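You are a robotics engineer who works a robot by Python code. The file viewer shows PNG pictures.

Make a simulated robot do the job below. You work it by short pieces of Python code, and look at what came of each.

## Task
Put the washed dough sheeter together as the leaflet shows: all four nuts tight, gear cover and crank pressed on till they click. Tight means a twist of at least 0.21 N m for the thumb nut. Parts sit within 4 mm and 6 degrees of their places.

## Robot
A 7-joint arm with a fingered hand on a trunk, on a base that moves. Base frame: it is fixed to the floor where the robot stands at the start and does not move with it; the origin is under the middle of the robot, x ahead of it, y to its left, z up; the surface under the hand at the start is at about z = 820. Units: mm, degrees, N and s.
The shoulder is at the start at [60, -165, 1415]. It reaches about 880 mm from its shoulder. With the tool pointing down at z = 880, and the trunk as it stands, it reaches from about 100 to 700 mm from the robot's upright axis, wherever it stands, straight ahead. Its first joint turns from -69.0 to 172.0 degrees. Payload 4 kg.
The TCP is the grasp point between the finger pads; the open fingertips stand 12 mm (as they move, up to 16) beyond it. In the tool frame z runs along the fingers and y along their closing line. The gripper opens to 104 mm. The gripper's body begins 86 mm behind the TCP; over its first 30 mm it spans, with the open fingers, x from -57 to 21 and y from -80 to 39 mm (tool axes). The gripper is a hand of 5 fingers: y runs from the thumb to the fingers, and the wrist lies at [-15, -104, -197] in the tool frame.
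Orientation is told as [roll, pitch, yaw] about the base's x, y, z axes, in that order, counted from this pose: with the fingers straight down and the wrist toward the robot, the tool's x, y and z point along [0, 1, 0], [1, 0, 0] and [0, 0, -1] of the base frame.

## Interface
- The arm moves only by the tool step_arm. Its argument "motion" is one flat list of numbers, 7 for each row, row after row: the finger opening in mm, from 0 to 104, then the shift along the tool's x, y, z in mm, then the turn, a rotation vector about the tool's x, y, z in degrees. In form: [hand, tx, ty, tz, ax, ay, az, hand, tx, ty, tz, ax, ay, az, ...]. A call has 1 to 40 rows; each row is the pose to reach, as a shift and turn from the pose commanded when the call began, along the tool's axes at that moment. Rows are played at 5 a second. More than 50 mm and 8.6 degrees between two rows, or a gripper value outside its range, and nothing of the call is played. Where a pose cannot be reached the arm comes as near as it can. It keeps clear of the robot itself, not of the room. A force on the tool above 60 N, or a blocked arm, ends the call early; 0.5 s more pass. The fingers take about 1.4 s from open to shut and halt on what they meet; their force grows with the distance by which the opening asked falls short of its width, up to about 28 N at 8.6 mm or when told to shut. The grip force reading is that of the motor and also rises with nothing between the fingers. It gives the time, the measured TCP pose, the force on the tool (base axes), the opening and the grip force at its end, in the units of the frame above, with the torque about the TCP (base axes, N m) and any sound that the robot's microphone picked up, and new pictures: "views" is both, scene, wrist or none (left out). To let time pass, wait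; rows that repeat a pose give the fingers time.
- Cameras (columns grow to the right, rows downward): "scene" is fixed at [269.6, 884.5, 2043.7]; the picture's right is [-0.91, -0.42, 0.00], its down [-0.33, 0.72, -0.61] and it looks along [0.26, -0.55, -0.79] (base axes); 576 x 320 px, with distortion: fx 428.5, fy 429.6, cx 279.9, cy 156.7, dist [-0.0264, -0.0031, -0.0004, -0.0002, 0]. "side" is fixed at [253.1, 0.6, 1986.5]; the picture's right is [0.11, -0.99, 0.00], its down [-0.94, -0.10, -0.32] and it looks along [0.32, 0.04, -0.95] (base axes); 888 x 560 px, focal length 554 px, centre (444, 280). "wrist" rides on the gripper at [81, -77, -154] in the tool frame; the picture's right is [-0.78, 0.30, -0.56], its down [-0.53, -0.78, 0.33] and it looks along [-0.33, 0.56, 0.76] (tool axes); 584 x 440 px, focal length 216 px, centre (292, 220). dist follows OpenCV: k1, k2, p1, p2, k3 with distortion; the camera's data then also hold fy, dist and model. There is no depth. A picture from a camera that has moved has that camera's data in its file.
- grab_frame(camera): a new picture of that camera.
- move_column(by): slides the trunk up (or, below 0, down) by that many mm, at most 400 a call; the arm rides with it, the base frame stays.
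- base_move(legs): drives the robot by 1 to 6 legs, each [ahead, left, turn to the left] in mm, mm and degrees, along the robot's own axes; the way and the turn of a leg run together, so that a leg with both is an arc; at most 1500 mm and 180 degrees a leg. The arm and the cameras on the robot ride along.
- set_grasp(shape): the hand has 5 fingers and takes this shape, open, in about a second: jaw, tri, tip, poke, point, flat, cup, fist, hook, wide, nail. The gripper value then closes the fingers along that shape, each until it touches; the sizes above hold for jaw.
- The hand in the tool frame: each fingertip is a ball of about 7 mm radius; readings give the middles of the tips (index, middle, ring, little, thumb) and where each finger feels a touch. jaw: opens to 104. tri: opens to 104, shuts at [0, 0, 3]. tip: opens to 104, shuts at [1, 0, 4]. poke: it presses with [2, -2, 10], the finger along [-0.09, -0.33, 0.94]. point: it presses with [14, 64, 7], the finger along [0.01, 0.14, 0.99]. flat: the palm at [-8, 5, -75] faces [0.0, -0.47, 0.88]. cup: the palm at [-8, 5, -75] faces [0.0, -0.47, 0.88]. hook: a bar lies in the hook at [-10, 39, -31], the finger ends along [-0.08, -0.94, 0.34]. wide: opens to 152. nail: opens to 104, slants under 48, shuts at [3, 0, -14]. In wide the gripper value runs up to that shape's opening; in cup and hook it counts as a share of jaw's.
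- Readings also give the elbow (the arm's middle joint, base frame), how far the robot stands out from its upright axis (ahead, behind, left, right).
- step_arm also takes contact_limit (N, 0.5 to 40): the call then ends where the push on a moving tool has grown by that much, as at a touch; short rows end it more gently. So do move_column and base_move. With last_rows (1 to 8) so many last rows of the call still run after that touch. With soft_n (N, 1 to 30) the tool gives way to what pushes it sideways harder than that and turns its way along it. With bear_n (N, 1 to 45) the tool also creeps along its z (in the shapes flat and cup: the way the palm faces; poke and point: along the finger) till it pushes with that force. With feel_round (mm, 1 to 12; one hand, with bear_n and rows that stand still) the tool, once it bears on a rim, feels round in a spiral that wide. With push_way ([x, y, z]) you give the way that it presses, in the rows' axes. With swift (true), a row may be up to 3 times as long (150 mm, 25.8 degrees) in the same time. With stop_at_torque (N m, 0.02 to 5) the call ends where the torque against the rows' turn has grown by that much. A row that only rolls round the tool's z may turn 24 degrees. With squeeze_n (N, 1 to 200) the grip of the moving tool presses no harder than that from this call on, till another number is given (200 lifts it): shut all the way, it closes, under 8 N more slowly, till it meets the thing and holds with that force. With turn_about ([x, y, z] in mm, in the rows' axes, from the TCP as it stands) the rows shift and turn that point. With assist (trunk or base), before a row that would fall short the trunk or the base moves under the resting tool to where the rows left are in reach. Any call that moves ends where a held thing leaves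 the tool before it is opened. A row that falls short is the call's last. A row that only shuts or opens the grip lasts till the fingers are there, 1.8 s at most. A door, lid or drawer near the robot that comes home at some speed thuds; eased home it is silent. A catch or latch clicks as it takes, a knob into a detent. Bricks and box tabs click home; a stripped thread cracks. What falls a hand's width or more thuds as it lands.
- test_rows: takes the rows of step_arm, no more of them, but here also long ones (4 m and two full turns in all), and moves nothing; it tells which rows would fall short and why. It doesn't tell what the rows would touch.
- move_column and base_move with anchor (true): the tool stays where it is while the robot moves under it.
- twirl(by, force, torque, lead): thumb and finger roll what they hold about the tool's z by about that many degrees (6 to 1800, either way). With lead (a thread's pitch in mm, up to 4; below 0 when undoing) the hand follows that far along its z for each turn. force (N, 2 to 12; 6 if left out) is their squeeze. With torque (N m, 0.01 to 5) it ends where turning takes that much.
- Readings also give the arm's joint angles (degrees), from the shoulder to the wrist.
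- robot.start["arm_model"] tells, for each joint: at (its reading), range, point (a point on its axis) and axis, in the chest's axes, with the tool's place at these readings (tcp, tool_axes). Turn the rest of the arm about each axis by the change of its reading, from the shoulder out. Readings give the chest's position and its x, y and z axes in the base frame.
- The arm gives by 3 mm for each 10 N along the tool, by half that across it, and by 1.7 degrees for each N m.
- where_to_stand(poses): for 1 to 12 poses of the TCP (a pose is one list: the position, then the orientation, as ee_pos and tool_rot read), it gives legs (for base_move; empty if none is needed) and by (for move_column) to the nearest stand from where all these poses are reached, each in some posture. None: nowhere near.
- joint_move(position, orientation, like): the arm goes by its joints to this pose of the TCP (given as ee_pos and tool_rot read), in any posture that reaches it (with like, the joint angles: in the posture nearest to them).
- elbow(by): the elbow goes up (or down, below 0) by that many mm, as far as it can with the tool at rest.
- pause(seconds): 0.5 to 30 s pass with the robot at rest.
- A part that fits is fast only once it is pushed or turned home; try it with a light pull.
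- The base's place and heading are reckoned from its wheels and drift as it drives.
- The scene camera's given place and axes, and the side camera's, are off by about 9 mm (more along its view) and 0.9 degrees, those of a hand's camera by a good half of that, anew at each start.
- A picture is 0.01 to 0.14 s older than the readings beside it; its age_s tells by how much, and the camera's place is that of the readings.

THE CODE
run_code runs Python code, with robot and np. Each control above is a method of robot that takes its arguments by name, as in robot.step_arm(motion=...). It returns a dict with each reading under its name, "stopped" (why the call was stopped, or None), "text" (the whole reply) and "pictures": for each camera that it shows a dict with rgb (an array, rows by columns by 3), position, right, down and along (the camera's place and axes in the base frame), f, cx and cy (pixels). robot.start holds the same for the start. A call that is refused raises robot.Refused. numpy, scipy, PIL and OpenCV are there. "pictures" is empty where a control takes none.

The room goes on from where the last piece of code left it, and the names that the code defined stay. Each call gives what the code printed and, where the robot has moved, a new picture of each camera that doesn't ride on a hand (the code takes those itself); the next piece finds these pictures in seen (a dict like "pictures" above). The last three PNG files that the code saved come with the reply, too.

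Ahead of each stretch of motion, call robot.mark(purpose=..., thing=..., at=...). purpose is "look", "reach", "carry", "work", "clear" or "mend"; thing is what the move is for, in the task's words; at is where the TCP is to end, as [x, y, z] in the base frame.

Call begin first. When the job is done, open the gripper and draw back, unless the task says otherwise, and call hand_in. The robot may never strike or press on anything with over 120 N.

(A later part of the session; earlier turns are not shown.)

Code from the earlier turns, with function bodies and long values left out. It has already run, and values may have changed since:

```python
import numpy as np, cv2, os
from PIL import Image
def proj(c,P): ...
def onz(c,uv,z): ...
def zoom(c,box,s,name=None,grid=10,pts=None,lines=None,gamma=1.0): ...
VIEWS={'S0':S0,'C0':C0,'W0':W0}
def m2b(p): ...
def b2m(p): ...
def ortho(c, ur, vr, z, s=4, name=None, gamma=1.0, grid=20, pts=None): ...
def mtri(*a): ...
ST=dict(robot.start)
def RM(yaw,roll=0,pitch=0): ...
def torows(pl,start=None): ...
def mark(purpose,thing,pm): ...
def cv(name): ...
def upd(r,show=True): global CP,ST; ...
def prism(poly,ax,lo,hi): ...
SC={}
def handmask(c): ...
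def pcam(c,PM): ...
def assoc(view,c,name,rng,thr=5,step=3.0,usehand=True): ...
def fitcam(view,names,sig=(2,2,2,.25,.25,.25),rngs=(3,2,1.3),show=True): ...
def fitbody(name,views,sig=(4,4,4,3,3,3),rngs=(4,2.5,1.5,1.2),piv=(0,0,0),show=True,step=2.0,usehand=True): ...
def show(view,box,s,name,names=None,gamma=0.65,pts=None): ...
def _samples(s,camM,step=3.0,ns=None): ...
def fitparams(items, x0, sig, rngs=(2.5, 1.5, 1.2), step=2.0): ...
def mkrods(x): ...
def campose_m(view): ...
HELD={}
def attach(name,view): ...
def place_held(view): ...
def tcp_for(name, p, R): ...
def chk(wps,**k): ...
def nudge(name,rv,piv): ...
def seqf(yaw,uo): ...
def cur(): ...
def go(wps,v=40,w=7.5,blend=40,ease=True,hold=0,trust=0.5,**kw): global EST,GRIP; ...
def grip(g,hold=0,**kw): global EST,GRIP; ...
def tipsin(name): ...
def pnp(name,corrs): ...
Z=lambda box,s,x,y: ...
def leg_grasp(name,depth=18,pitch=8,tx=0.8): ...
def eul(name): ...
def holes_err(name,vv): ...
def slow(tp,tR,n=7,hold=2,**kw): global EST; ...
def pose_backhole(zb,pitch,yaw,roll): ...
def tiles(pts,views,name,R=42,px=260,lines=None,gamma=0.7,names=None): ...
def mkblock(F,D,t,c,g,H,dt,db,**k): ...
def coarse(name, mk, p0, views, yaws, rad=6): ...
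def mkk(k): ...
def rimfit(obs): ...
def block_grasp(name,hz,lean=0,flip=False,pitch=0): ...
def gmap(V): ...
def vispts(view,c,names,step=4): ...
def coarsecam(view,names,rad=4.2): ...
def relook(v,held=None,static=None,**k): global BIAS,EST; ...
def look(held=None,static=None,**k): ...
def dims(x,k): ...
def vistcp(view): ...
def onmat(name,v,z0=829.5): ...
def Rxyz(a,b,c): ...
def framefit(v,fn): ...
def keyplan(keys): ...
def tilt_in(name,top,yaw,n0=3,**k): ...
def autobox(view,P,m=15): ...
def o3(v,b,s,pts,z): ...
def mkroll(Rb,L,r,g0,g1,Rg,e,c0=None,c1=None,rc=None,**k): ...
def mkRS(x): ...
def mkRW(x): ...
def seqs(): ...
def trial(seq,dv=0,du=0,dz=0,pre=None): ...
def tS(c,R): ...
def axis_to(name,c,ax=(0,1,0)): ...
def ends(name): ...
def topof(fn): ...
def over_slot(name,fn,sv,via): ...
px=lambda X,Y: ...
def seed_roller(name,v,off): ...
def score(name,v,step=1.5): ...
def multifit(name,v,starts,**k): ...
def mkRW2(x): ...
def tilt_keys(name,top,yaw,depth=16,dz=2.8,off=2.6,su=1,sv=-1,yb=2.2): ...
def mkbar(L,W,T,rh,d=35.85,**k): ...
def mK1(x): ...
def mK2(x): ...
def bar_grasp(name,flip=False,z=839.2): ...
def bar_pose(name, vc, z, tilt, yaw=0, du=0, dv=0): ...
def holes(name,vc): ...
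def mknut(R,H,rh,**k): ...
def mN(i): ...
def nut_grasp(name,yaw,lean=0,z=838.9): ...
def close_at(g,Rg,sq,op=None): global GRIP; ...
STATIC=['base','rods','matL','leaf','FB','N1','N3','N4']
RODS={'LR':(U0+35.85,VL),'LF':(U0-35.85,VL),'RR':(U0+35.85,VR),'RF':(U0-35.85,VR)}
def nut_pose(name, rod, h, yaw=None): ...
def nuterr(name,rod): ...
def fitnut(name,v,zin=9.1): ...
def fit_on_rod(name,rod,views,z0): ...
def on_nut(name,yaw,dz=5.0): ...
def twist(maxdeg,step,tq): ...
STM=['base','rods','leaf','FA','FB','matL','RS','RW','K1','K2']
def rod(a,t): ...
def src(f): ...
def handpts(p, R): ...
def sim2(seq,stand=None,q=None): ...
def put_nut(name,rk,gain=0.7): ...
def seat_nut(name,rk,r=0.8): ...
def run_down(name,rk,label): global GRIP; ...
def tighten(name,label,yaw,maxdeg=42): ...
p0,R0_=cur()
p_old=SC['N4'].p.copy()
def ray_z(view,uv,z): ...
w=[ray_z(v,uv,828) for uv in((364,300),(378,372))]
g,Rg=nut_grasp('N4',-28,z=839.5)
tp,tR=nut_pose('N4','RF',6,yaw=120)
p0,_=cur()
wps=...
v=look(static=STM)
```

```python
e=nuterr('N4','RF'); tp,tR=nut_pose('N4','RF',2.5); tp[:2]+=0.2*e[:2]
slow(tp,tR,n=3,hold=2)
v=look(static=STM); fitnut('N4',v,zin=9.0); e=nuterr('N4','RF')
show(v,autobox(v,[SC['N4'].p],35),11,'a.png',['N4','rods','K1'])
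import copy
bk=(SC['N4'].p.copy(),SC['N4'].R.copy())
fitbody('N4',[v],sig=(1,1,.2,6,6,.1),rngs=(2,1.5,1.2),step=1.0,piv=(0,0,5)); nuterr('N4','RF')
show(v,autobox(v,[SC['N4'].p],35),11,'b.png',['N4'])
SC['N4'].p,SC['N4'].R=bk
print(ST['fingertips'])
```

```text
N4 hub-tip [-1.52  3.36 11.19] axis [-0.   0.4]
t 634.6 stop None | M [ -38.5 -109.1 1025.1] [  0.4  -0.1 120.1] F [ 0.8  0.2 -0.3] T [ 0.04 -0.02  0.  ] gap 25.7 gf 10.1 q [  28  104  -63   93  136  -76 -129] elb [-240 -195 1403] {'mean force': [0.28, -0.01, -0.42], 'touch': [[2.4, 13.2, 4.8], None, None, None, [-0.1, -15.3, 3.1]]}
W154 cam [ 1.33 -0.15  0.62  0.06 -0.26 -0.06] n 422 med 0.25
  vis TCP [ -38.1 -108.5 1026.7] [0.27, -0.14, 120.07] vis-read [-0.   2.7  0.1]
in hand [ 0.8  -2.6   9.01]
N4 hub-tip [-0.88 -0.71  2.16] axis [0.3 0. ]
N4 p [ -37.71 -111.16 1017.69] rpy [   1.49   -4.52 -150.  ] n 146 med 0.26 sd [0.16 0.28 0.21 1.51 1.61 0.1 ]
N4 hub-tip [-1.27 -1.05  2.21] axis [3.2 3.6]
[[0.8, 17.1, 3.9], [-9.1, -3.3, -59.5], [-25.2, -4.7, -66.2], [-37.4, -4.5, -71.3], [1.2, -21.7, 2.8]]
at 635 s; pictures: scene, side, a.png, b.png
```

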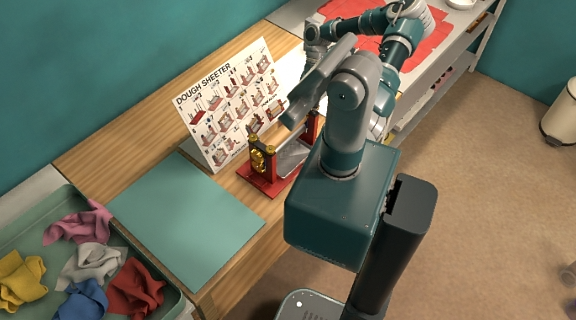

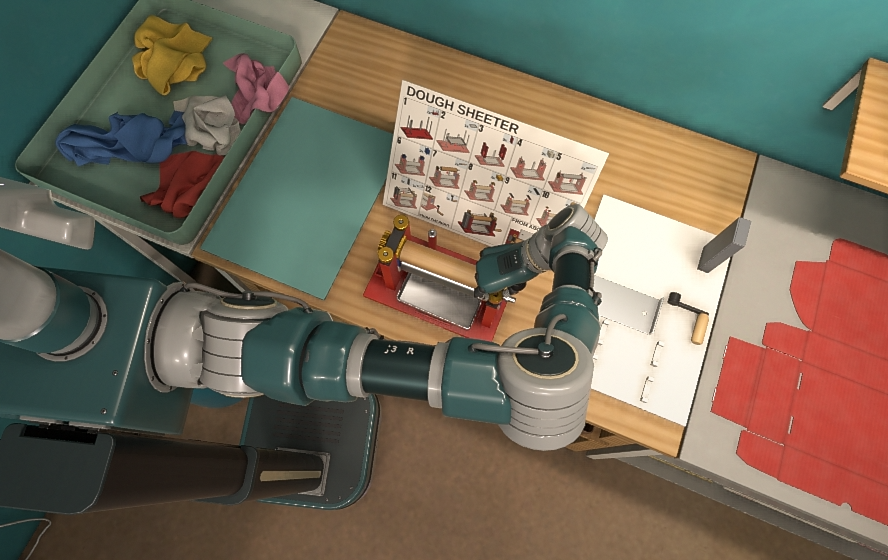

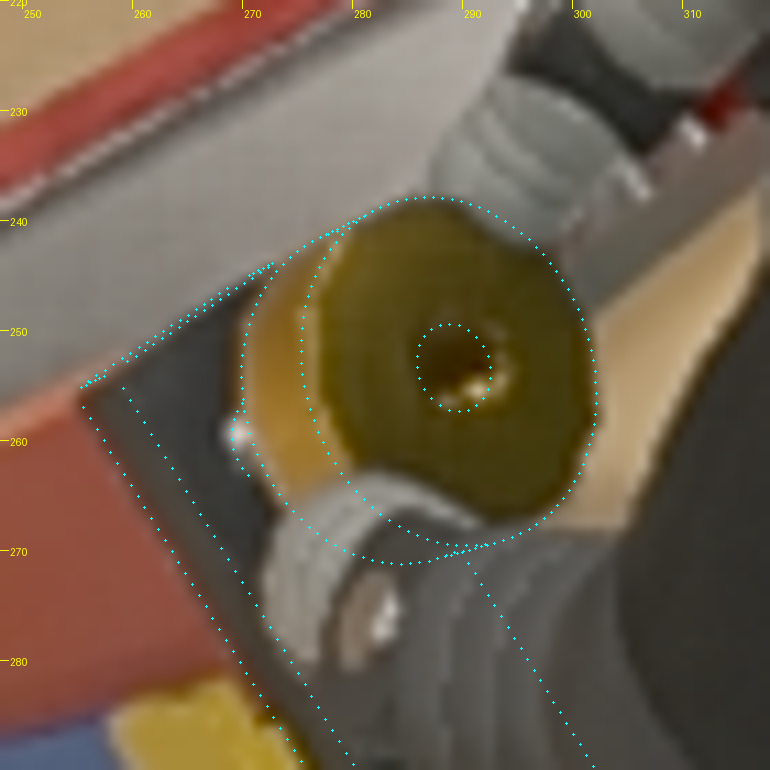

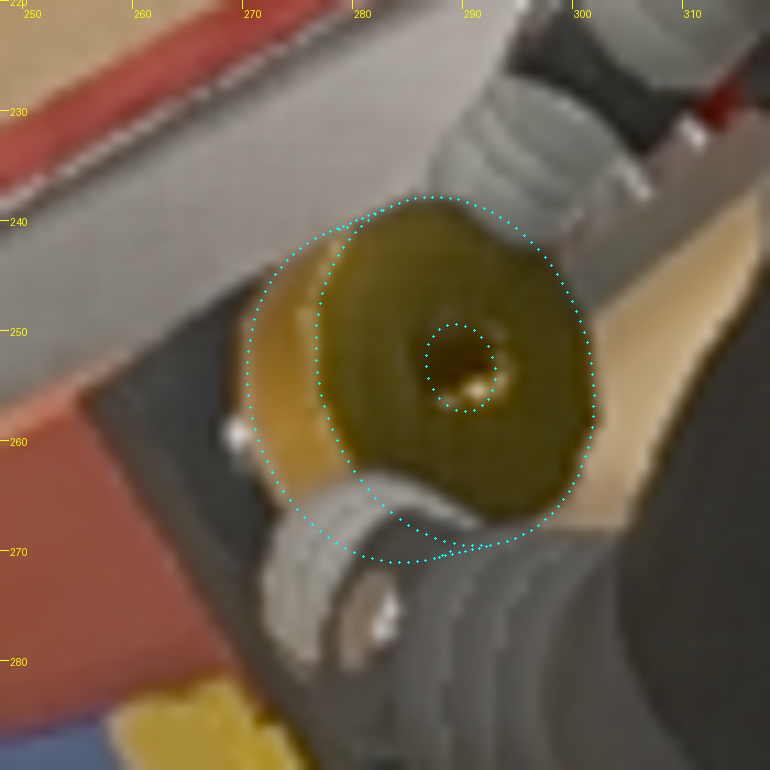

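```python
e=nuterr('N4','RF'); p0,R0_=cur(); c=p0-[0.7*e[0],0.5*e[1],0]
pl=[(c,R0_,0)]*3+[(c+0.8*np.array([np.cos(a),np.sin(a),0]),R0_,0) for a in np.radians([0,72,144,216,288])]+[(c,R0_,0)]*2
upd(robot.step_arm(motion=torows(pl),bear_n=2.5))
v=look(static=STM); fitnut('N4',v,zin=8.8); e=nuterr('N4','RF')
show(v,autobox(v,[SC['N4'].p],40),9,'a.png',['N4','rods','K1'])
print(ST['fingertips'])
```

```text
N4 hub-tip [-0.88 -0.71  2.16] axis [0.3 0. ]
t 637.1 stop None | M [ -35.9 -107.7 1018.3] [  0.4  -0.1 120.1] F [-0.4  0.8 -0.3] T [-0.01  0.02  0.  ] gap 25.7 gf 9.8 q [  28  103  -64   93  136  -76 -129] elb [-237 -195 1399] {'touch': [[1.5, 12.7, 4.4], None, None, None, [-0.1, -16.5, 3.4]]}
W155 cam [-0.54 -1.6   0.39  0.13 -0.16 -0.08] n 391 med 0.25
  vis TCP [ -36.9 -108.  1018.9] [0.3, -0.1, 120.05] vis-read [-1.2  2.2  0.1]
in hand [ 1.35 -2.58  8.81]
N4 hub-tip [-0.13 -0.48 -5.4 ] axis [0.3 0.1]
[[0.8, 17.1, 3.9], [-9.1, -3.3, -59.5], [-25.2, -4.7, -66.2], [-37.4, -4.5, -71.3], [1.2, -21.7, 2.8]]
at 637 s; pictures: scene, side, a.png
```

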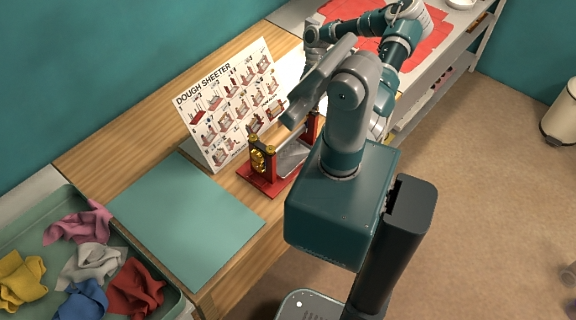

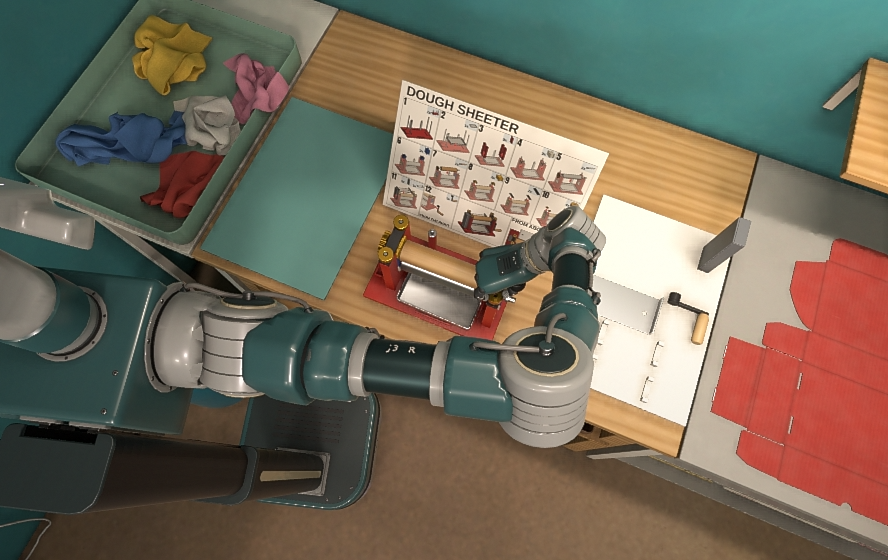

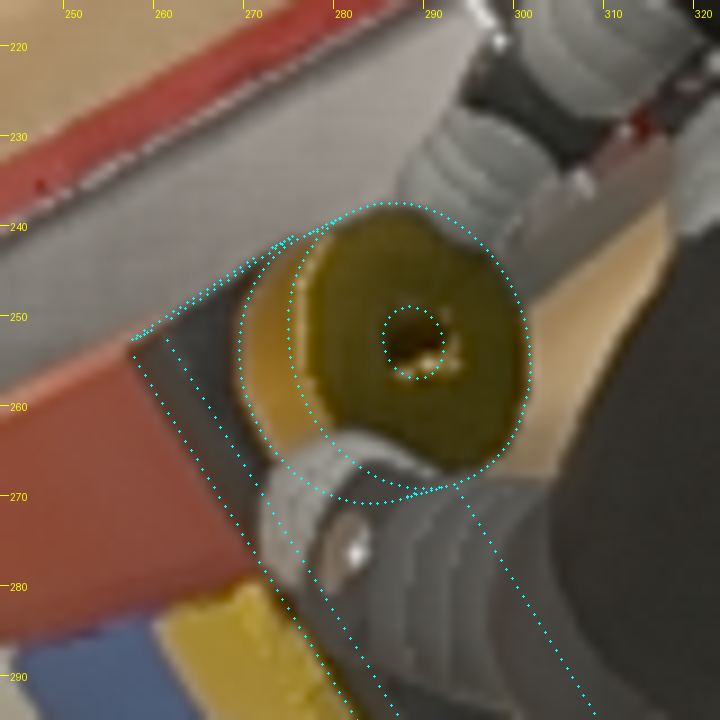

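```python
v=run_down('N4','RF','fourth')
show(v,autobox(v,[SC['N4'].p],40),9,'a.png',['N4','rods','K1'])
print(ST['fingertips'])
```

```text
N4 hub-tip [-0.13 -0.48 -5.4 ] axis [0.3 0.1]
t 638.5 stop stopped in row 4: the force on the tool changed by as much as was asked; the commanded pose now lies on the row's line, as far along as the tool got | M [ -37.8 -108.8 1015. ] [  0.3  -0.2 120.1] F [-0.1 -2.3  0.3] T [ 0.03  0.04 -0.03] gap 24.7 gf 9.5 q [  28  103  -64   92  136  -75 -130] elb [-237 -194 1397] {'touch': [[0.8, 12.6, 4.3], None, None, None, [-1.1, -16.3, 1.9]], 'stopped in row 4': "the force on the tool changed by as much as was asked; the commanded pose now lies on the row's line, as far along as the tool got"}
W156 cam [ 1.26 -0.65  0.57  0.15 -0.08 -0.11] n 397 med 0.25
  vis TCP [ -37.7 -108.8 1015.4] [0.3, -0.15, 120.01] vis-read [-0.7  2.4  0.3]
in hand [ 1.24 -3.14  8.  ]
N4 hub-tip [-0.6  -1.72 -8.09] axis [0.3 0. ]
not at thread
[[0.3, 17.3, 4.0], [-9.1, -3.3, -59.5], [-25.2, -4.7, -66.2], [-37.4, -4.5, -71.3], [-0.3, -20.5, 1.2]]
at 638 s; pictures: scene, side, a.png
```

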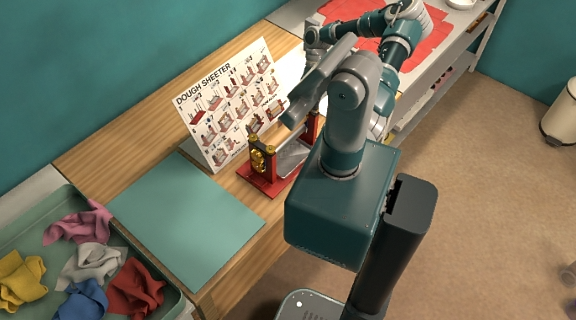

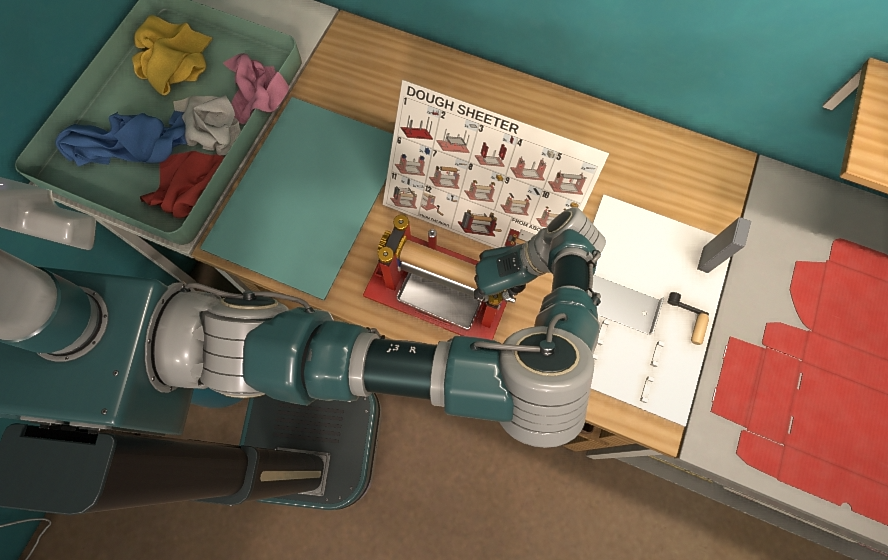

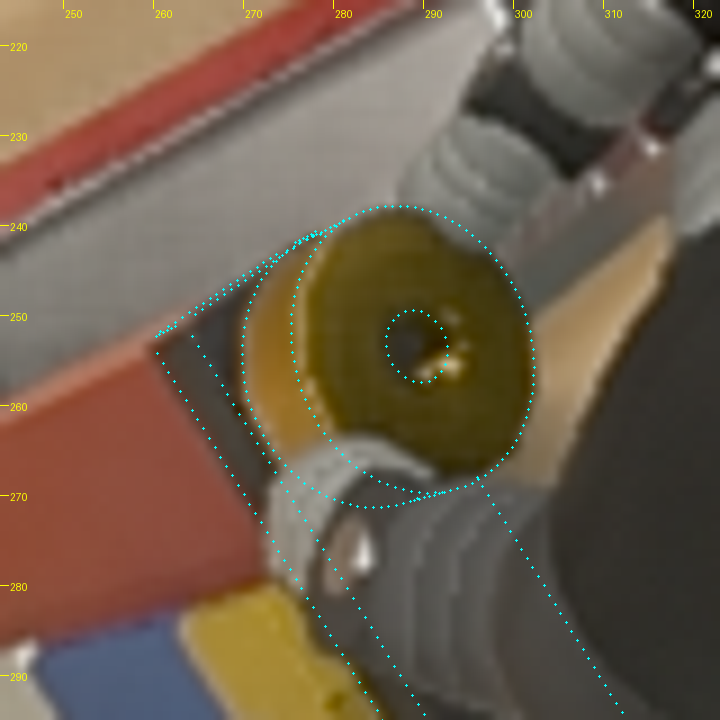

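```python
p0,R0_=cur()
r=upd(robot.step_arm(motion=torows(keyplan([((p0+[0.3,-0.8,-1],R0_),1),((p0+[0.3,-0.8,-6],R0_),3)])),contact_limit=3))
v=look(static=STM); fitnut('N4',v,zin=8.6); e=nuterr('N4','RF')
show(v,autobox(v,[SC['N4'].p],40),9,'a.png',['N4','rods','K1'])
print(ST['fingertips'])
```

```text
t 639.7 stop stopped in row 3: the force on the tool changed by as much as was asked; the commanded pose now lies on the row's line, as far along as the tool got | M [ -37.6 -108.9 1015. ] [  0.3  -0.2 120.2] F [-0.1 -2.4  0.8] T [ 0.01 -0.01 -0.02] gap 24.3 gf 10.2 q [  28  102  -64   92  136  -75 -130] elb [-237 -194 1397] {'touch': [[0.7, 13.5, 3.6], None, None, None, [-0.6, -16.3, 1.4]], 'stopped in row 3': "the force on the tool changed by as much as was asked; the commanded pose now lies on the row's line, as far along as the tool got"}
W157 cam [ 1.31 -0.5   0.47  0.12 -0.08 -0.13] n 401 med 0.25
  vis TCP [ -37.5 -109.  1015.2] [0.28, -0.17, 120.01] vis-read [-0.6  2.3  0.3]
in hand [ 0.99 -2.55  8.57]
N4 hub-tip [-0.45 -1.28 -8.85] axis [ 0.3 -0. ]
[[0.3, 17.3, 4.0], [-9.1, -3.3, -59.5], [-25.2, -4.7, -66.2], [-37.4, -4.5, -71.3], [-0.3, -20.5, 1.2]]
at 640 s; pictures: scene, side, a.png
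```

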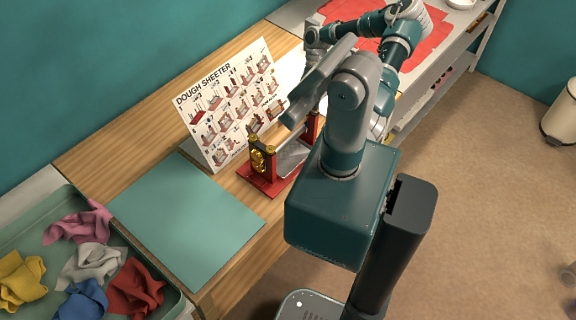

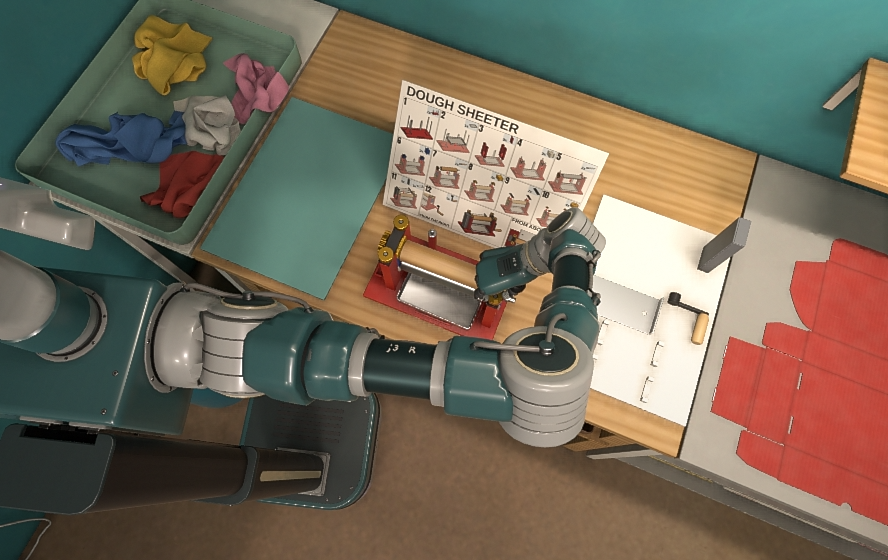

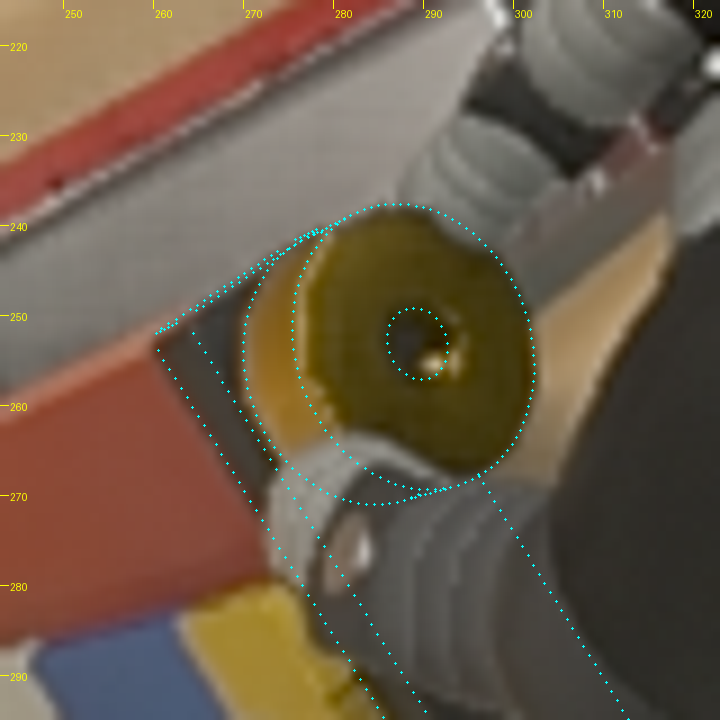

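```python
mark('work','screw the fourth thumb nut down',cur()[0]-[0,0,4])
HELD.clear()
r=upd(robot.twirl(by=1260,force=6,lead=1.25,torque=0.08)); GRIP=float(ST['finger_gap'])
v=look(static=STM); b=SC['N4']; b.p=np.array([RODS['RF'][0],RODS['RF'][1],1001.3]); b.R=np.eye(3)
fitbody('N4',[v],sig=(1,1,.1,.15,.15,.1),rngs=(3,2,1.5,1.2),step=1.0)
show(v,autobox(v,[SC['N4'].p],40),9,'a.png',['N4','rods','K1'])
print(ST['fingertips'])
```

```text
t 683.5 stop the twist at the wrist rose to the torque asked for | M [ -37.7 -108.4 1012.1] [  0.4  -0.1 120.2] F [ 0.5  0.1 -0.2] T [-0.   -0.02 -0.01] gap 36.1 gf 0.0 q [  28  102  -64   92  136  -75 -130] elb [-234 -194 1395] {'fingers rolled': 881.0, 'strokes': 22}
W158 cam [ 1.65 -0.44  0.05  0.12 -0.03 -0.04] n 380 med 0.29
  vis TCP [ -37.2 -108.5 1011.8] [0.35, -0.15, 120.06] vis-read [-0.2  2.3 -0.1]
N4 p [ -36.29 -110.41 1001.32] rpy [-0.  0.  0.] n 191 med 0.45 sd [0.16 0.21 0.12 0.15 0.15 0.1 ]
[[0.6, 22.4, 4.1], [-8.9, -2.8, -52.5], [-25.7, -6.6, -59.8], [-37.4, -6.3, -65.6], [0.1, -25.5, 2.1]]
at 683 s; pictures: scene, side, a.png
```

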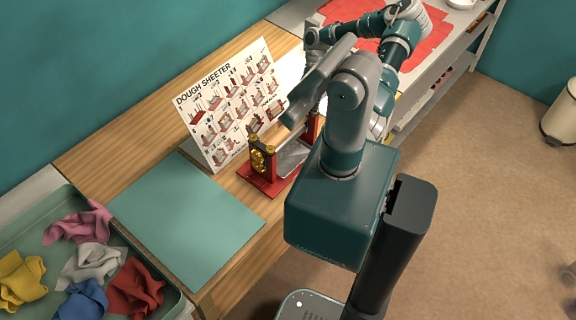

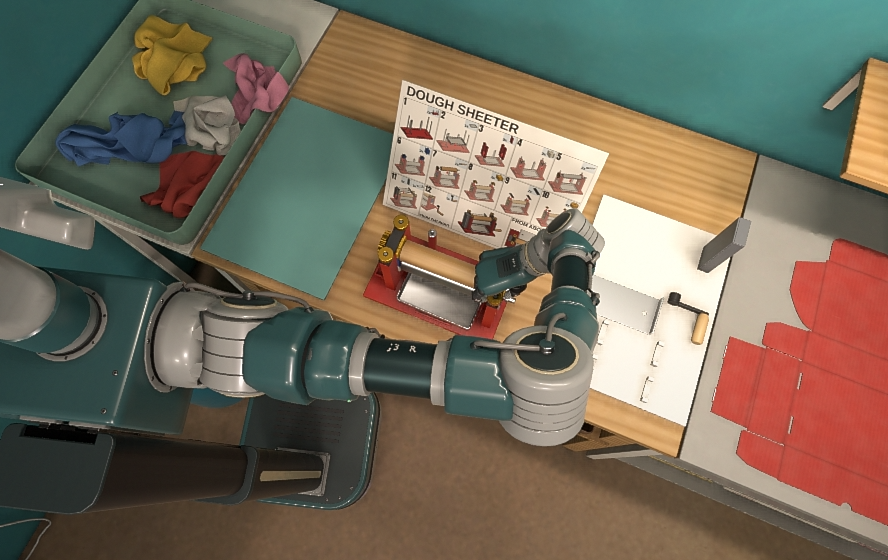

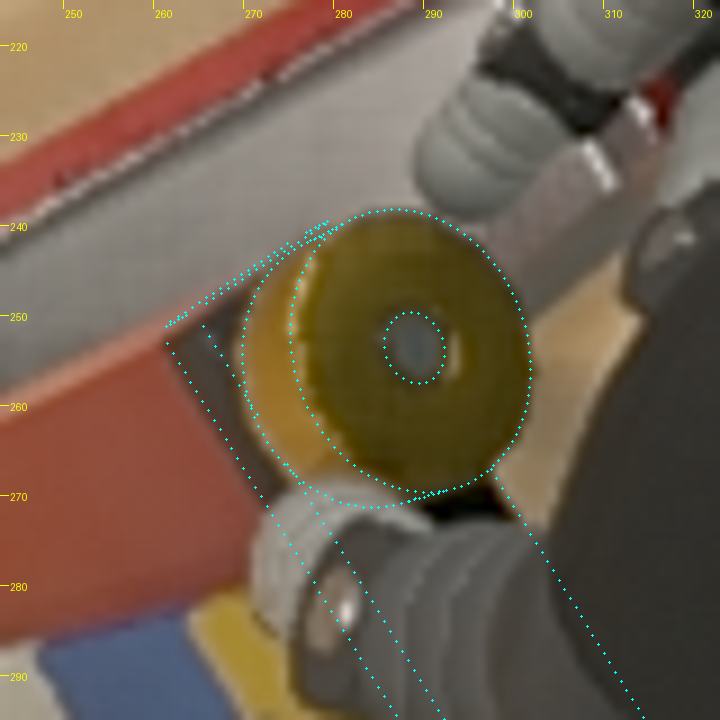

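```python
def tighten(name,label,yaw,maxdeg=42,goal=0.32):
    tp,tR=on_nut(name,yaw); p0,_=cur(); tp=p0+(tp-p0)*0.8
    mark('work','tighten the %s thumb nut'%label,tp)
    close_at(tp,tR,200,op=36)
    T0=np.array(ST['torque']); print(ST['fingertips'],ST.get('touch'))
    r=twist(maxdeg,3,round(max(0.12,goal-T0[2]),2)); print('torque before',T0,'after',ST['torque'],[l for l in r['text'].split('\n') if 'sound' in l])
tighten('N4','fourth',120,maxdeg=36)
```

```text
t 685.4 stop None | M [ -35.8 -109.6 1010.9] [ -0.2   0.2 120.2] F [ 0.7 -0.7  0.5] T [-0.01 -0.    0.03] gap 19.3 gf 28.2 q [  28  102  -64   92  136  -74 -130] elb [-235 -196 1394] {'mean force': [0.19, -0.35, 0.12], 'touch': [[0.3, 12.8, 3.9], None, None, None, [0.5, -13.3, 2.7]]}
[[0.0, 17.4, 4.5], [-8.2, -4.1, -55.7], [-23.5, -7.1, -63.2], [-36.5, -7.2, -67.6], [0.4, -19.3, 3.4]] [[0.3, 12.8, 3.9], None, None, None, [0.5, -13.3, 2.7]]
t 688.5 stop stopped in row 9: the torque grew by the amount asked; the commanded pose is now the measured one | M [ -37.  -110.1 1010.9] [-0.  -0.1 95.6] F [-0.2  0.5  0.6] T [-0.08  0.02  0.27] gap 18.0 gf 27.5 q [  29  108  -72   95  150  -60 -122] elb [-254 -195 1422] {'touch': [[0.1, 13.5, 3.5], None, None, None, [-2.3, -13.5, 2.7]], 'stopped in row 9': 'the torque grew by the amount asked; the commanded pose is now the measured one'}
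[[0.0, 17.4, 4.5], [-8.1, -3.2, -58.7], [-24.7, -5.5, -66.8], [-37.4, -5.3, -71.0], [-3.4, -19.2, 2.7]]
torque before [-0.01  0.    0.03] after [-0.07, 0.04, 0.27] []
at 688 s; pictures: scene, side
```

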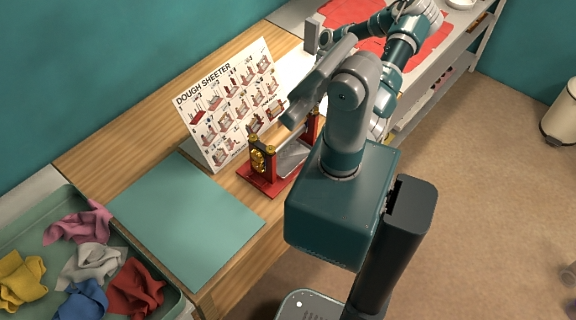

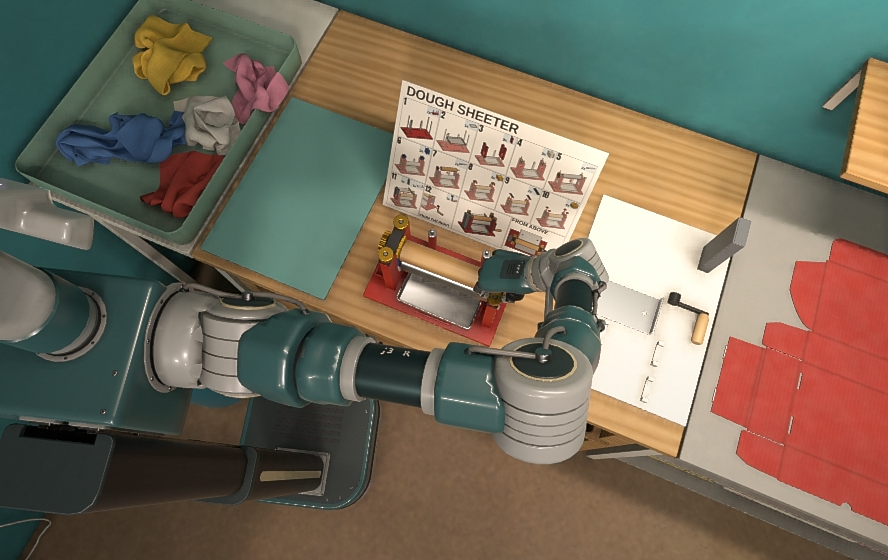

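```python
mark('clear','let go of the fourth thumb nut',cur()[0]+[0,0,40])
grip(46)
v=look(static=STM); fitbody('N4',[v],sig=(1,1,.5,.15,.15,.1),rngs=(3,2,1.5,1.2),step=1.0)
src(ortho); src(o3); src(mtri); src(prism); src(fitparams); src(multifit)
# which stored views see the leaflet's lower row closest
for nm,P in (('step11',[150,170,860]),('step12',[150,85,860]),('front',[150,-20,860]),('above',[150,-150,860]),('cover',[281,-510,920]),('crank',[150,-510,840]),('plate',[110,-356,835])):
    L=[]
    for k in VIEWS:
        try: c=cv(k)
        except Exception: continue
        d=(m2b(np.array(P,float))-c['position'])@c['along']
        if d<50: continue
        uv=pcam(c,np.array([P],float))[0]; H,W=c['rgb'].shape[:2]
        if 10<uv[0]<W-10 and 10<uv[1]<H-10 and not(k[0]=='W' and uv[0]>285 and uv[1]>165): L.append((round(c['f']/d,2),k,np.round(uv).astype(int).tolist()))
    print(nm,sorted(L,reverse=True)[:10])
```

```text
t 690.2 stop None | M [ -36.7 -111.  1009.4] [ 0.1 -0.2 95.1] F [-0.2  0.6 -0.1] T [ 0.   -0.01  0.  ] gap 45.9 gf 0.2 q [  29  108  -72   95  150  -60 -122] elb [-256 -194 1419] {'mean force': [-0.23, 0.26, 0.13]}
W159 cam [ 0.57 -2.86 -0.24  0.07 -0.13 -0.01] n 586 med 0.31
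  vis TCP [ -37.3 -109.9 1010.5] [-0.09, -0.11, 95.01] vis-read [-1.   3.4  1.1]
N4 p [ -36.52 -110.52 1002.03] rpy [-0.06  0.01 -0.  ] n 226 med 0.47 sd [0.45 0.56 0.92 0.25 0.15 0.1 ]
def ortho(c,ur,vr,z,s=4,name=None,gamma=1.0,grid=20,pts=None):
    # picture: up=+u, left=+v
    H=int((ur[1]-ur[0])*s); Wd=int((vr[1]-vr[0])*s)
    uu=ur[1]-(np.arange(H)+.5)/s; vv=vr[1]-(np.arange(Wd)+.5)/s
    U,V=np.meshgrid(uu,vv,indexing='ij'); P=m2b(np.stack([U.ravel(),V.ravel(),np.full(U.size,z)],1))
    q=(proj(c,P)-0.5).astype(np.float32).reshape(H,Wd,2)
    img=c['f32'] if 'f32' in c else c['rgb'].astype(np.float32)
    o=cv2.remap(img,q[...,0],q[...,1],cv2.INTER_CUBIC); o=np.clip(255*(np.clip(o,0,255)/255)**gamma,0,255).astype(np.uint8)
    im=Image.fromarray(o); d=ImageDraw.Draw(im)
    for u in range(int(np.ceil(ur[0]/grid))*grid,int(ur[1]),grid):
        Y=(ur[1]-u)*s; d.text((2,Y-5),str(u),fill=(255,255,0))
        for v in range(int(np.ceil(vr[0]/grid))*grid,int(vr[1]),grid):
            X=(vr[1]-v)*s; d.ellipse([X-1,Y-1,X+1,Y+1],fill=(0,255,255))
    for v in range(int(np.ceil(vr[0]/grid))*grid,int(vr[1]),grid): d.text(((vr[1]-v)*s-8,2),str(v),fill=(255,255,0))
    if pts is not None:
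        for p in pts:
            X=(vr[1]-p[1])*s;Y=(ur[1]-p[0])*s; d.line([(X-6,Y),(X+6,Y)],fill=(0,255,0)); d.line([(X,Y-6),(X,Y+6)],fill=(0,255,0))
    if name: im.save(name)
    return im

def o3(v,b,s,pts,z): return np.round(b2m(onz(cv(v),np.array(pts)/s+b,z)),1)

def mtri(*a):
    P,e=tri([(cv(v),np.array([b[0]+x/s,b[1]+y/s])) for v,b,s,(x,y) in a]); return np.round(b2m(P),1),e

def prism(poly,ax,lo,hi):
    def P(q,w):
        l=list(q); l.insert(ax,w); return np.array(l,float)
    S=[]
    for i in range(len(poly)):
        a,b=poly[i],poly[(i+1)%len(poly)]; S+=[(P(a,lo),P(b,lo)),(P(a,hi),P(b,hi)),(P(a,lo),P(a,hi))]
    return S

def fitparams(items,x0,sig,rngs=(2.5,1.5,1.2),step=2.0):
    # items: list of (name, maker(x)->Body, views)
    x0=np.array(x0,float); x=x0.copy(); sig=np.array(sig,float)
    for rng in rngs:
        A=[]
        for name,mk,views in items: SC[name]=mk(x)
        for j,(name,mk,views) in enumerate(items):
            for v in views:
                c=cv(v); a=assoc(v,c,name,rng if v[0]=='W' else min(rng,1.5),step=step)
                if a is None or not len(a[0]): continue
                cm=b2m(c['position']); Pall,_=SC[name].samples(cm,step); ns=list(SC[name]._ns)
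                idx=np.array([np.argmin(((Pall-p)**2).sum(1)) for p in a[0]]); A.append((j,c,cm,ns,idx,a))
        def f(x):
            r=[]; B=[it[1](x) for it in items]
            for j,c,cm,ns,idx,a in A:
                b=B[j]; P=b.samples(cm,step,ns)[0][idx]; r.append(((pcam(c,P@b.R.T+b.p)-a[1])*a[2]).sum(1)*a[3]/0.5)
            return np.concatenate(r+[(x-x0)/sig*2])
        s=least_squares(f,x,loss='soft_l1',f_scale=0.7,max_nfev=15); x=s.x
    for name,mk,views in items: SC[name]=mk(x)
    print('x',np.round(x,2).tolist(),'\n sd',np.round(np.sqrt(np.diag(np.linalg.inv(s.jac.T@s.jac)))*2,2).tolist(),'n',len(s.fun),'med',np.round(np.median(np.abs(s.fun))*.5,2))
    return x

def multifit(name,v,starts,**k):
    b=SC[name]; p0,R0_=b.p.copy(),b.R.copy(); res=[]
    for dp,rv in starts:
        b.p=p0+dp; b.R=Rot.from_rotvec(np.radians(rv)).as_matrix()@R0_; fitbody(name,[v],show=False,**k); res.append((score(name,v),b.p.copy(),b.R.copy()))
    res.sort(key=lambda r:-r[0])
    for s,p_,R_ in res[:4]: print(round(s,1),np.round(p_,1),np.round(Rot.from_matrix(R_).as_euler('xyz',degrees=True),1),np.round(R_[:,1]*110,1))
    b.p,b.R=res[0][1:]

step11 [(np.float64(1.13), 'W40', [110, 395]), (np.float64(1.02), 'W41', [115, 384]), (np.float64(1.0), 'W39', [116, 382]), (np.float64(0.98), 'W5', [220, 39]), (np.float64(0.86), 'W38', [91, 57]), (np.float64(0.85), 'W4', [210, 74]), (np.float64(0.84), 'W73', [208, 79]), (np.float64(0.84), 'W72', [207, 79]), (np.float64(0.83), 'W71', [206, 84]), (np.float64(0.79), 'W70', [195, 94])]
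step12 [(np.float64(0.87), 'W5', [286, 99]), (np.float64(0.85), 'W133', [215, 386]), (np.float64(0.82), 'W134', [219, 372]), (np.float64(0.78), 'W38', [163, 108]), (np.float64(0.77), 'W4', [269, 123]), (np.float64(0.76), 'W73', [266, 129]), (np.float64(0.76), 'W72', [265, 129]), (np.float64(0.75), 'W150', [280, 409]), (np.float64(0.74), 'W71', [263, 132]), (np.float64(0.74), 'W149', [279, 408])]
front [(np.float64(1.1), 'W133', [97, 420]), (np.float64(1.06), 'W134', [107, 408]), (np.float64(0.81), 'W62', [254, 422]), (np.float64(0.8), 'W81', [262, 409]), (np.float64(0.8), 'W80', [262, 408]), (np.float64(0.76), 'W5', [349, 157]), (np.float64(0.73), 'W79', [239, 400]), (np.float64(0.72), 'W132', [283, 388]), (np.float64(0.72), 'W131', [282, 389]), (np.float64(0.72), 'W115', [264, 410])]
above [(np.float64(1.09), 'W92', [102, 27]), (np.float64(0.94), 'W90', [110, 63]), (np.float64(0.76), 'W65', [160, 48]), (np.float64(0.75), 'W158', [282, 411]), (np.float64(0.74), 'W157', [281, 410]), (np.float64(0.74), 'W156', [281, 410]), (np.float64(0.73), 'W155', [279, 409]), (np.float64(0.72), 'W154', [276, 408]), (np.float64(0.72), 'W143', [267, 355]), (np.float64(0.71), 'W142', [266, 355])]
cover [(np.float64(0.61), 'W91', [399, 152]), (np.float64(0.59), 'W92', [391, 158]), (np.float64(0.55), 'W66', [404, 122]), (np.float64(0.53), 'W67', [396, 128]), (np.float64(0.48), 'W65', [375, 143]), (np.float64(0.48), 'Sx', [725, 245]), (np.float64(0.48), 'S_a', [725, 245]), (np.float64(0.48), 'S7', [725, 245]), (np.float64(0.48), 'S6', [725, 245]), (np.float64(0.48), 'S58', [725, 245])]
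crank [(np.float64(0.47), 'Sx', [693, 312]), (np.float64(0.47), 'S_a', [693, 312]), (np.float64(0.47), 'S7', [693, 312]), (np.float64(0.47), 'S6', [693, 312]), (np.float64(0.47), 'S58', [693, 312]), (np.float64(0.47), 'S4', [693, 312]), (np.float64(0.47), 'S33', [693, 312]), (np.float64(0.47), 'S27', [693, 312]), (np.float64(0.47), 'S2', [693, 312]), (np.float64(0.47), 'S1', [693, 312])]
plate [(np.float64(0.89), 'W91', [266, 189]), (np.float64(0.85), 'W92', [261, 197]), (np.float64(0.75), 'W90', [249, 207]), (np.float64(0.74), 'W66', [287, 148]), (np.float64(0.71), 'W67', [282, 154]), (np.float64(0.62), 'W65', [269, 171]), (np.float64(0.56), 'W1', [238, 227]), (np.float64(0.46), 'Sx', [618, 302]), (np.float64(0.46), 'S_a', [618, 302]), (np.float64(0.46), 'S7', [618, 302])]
at 690 s; pictures: scene, side
```

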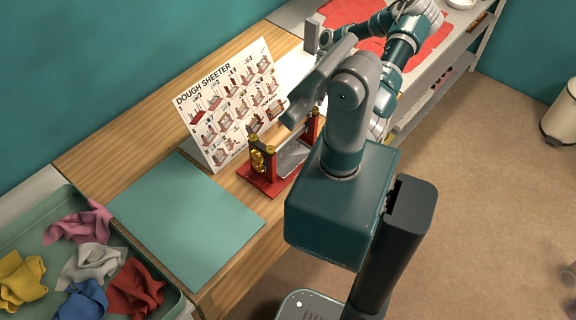

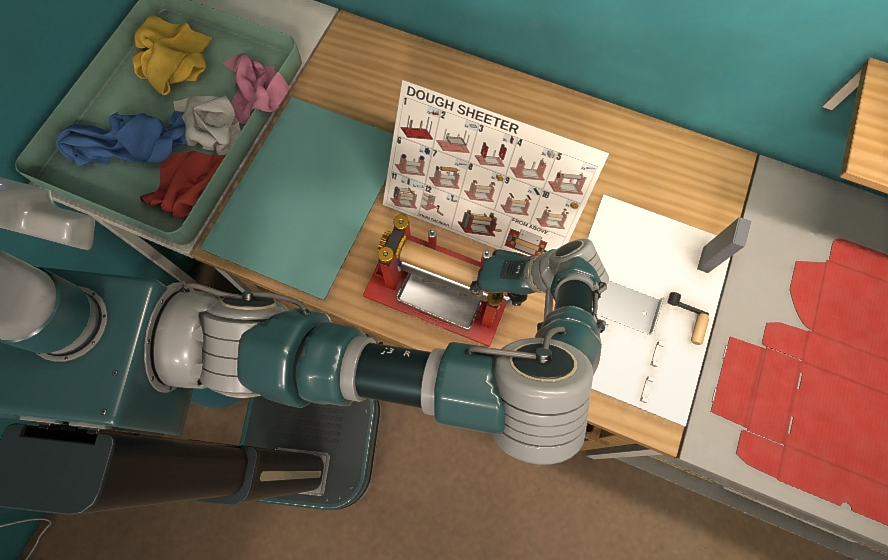

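```python
def leafview(view,vr,sr,s=7,gamma=0.8):
    c=cv(view); H=int((sr[1]-sr[0])*s); Wd=int((vr[1]-vr[0])*s)
    ss=sr[1]-(np.arange(H)+.5)/s; vv=vr[1]-(np.arange(Wd)+.5)/s; S,V=np.meshgrid(ss,vv,indexing='ij')
    d=np.array([0.565,1])/np.hypot(0.565,1)
    P=m2b(np.stack([134+S.ravel()*d[0],V.ravel(),824+S.ravel()*d[1]],1))
    q=(proj(c,P)-0.5).astype(np.float32).reshape(H,Wd,2)
    img=c['f32'] if 'f32' in c else c['rgb'].astype(np.float32)
    o=cv2.remap(img,q[...,0],q[...,1],cv2.INTER_CUBIC); o=o/np.percentile(o,97)*245
    return Image.fromarray(np.clip(255*(np.clip(o,0,255)/255)**gamma,0,255).astype(np.uint8))
W=Image.new('RGB',(1330,1400))
W.paste(leafview('W40',(120,215),(0,100)),(0,0)); W.paste(leafview('W5',(120,215),(0,100)),(665,0))
W.paste(leafview('W38',(40,135),(0,100)),(0,700)); W.paste(leafview('W5',(40,135),(0,100)),(665,700)); W.save('a.png')
W=Image.new('RGB',(1500,1200))
W.paste(leafview('W133',(-85,40),(0,100),6),(0,0)); W.paste(leafview('W4',(-85,40),(0,100),6),(750,0))
W.paste(leafview('W92',(-210,-85),(0,100),6),(0,600)); W.paste(leafview('W90',(-210,-85),(0,100),6),(750,600)); W.save('b.png')
W=Image.new('RGB',(1500,750))
W.paste(zoom(cv('W91'),np.array([200,60,450,260]),3,gamma=0.9),(0,0)); W.paste(zoom(cv('S_a'),np.array([560,190,770,400]),3.5,gamma=1.3),(750,0)); W.save('c.png')
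```

```text
at 690 s; pictures: a.png, b.png, c.png
```

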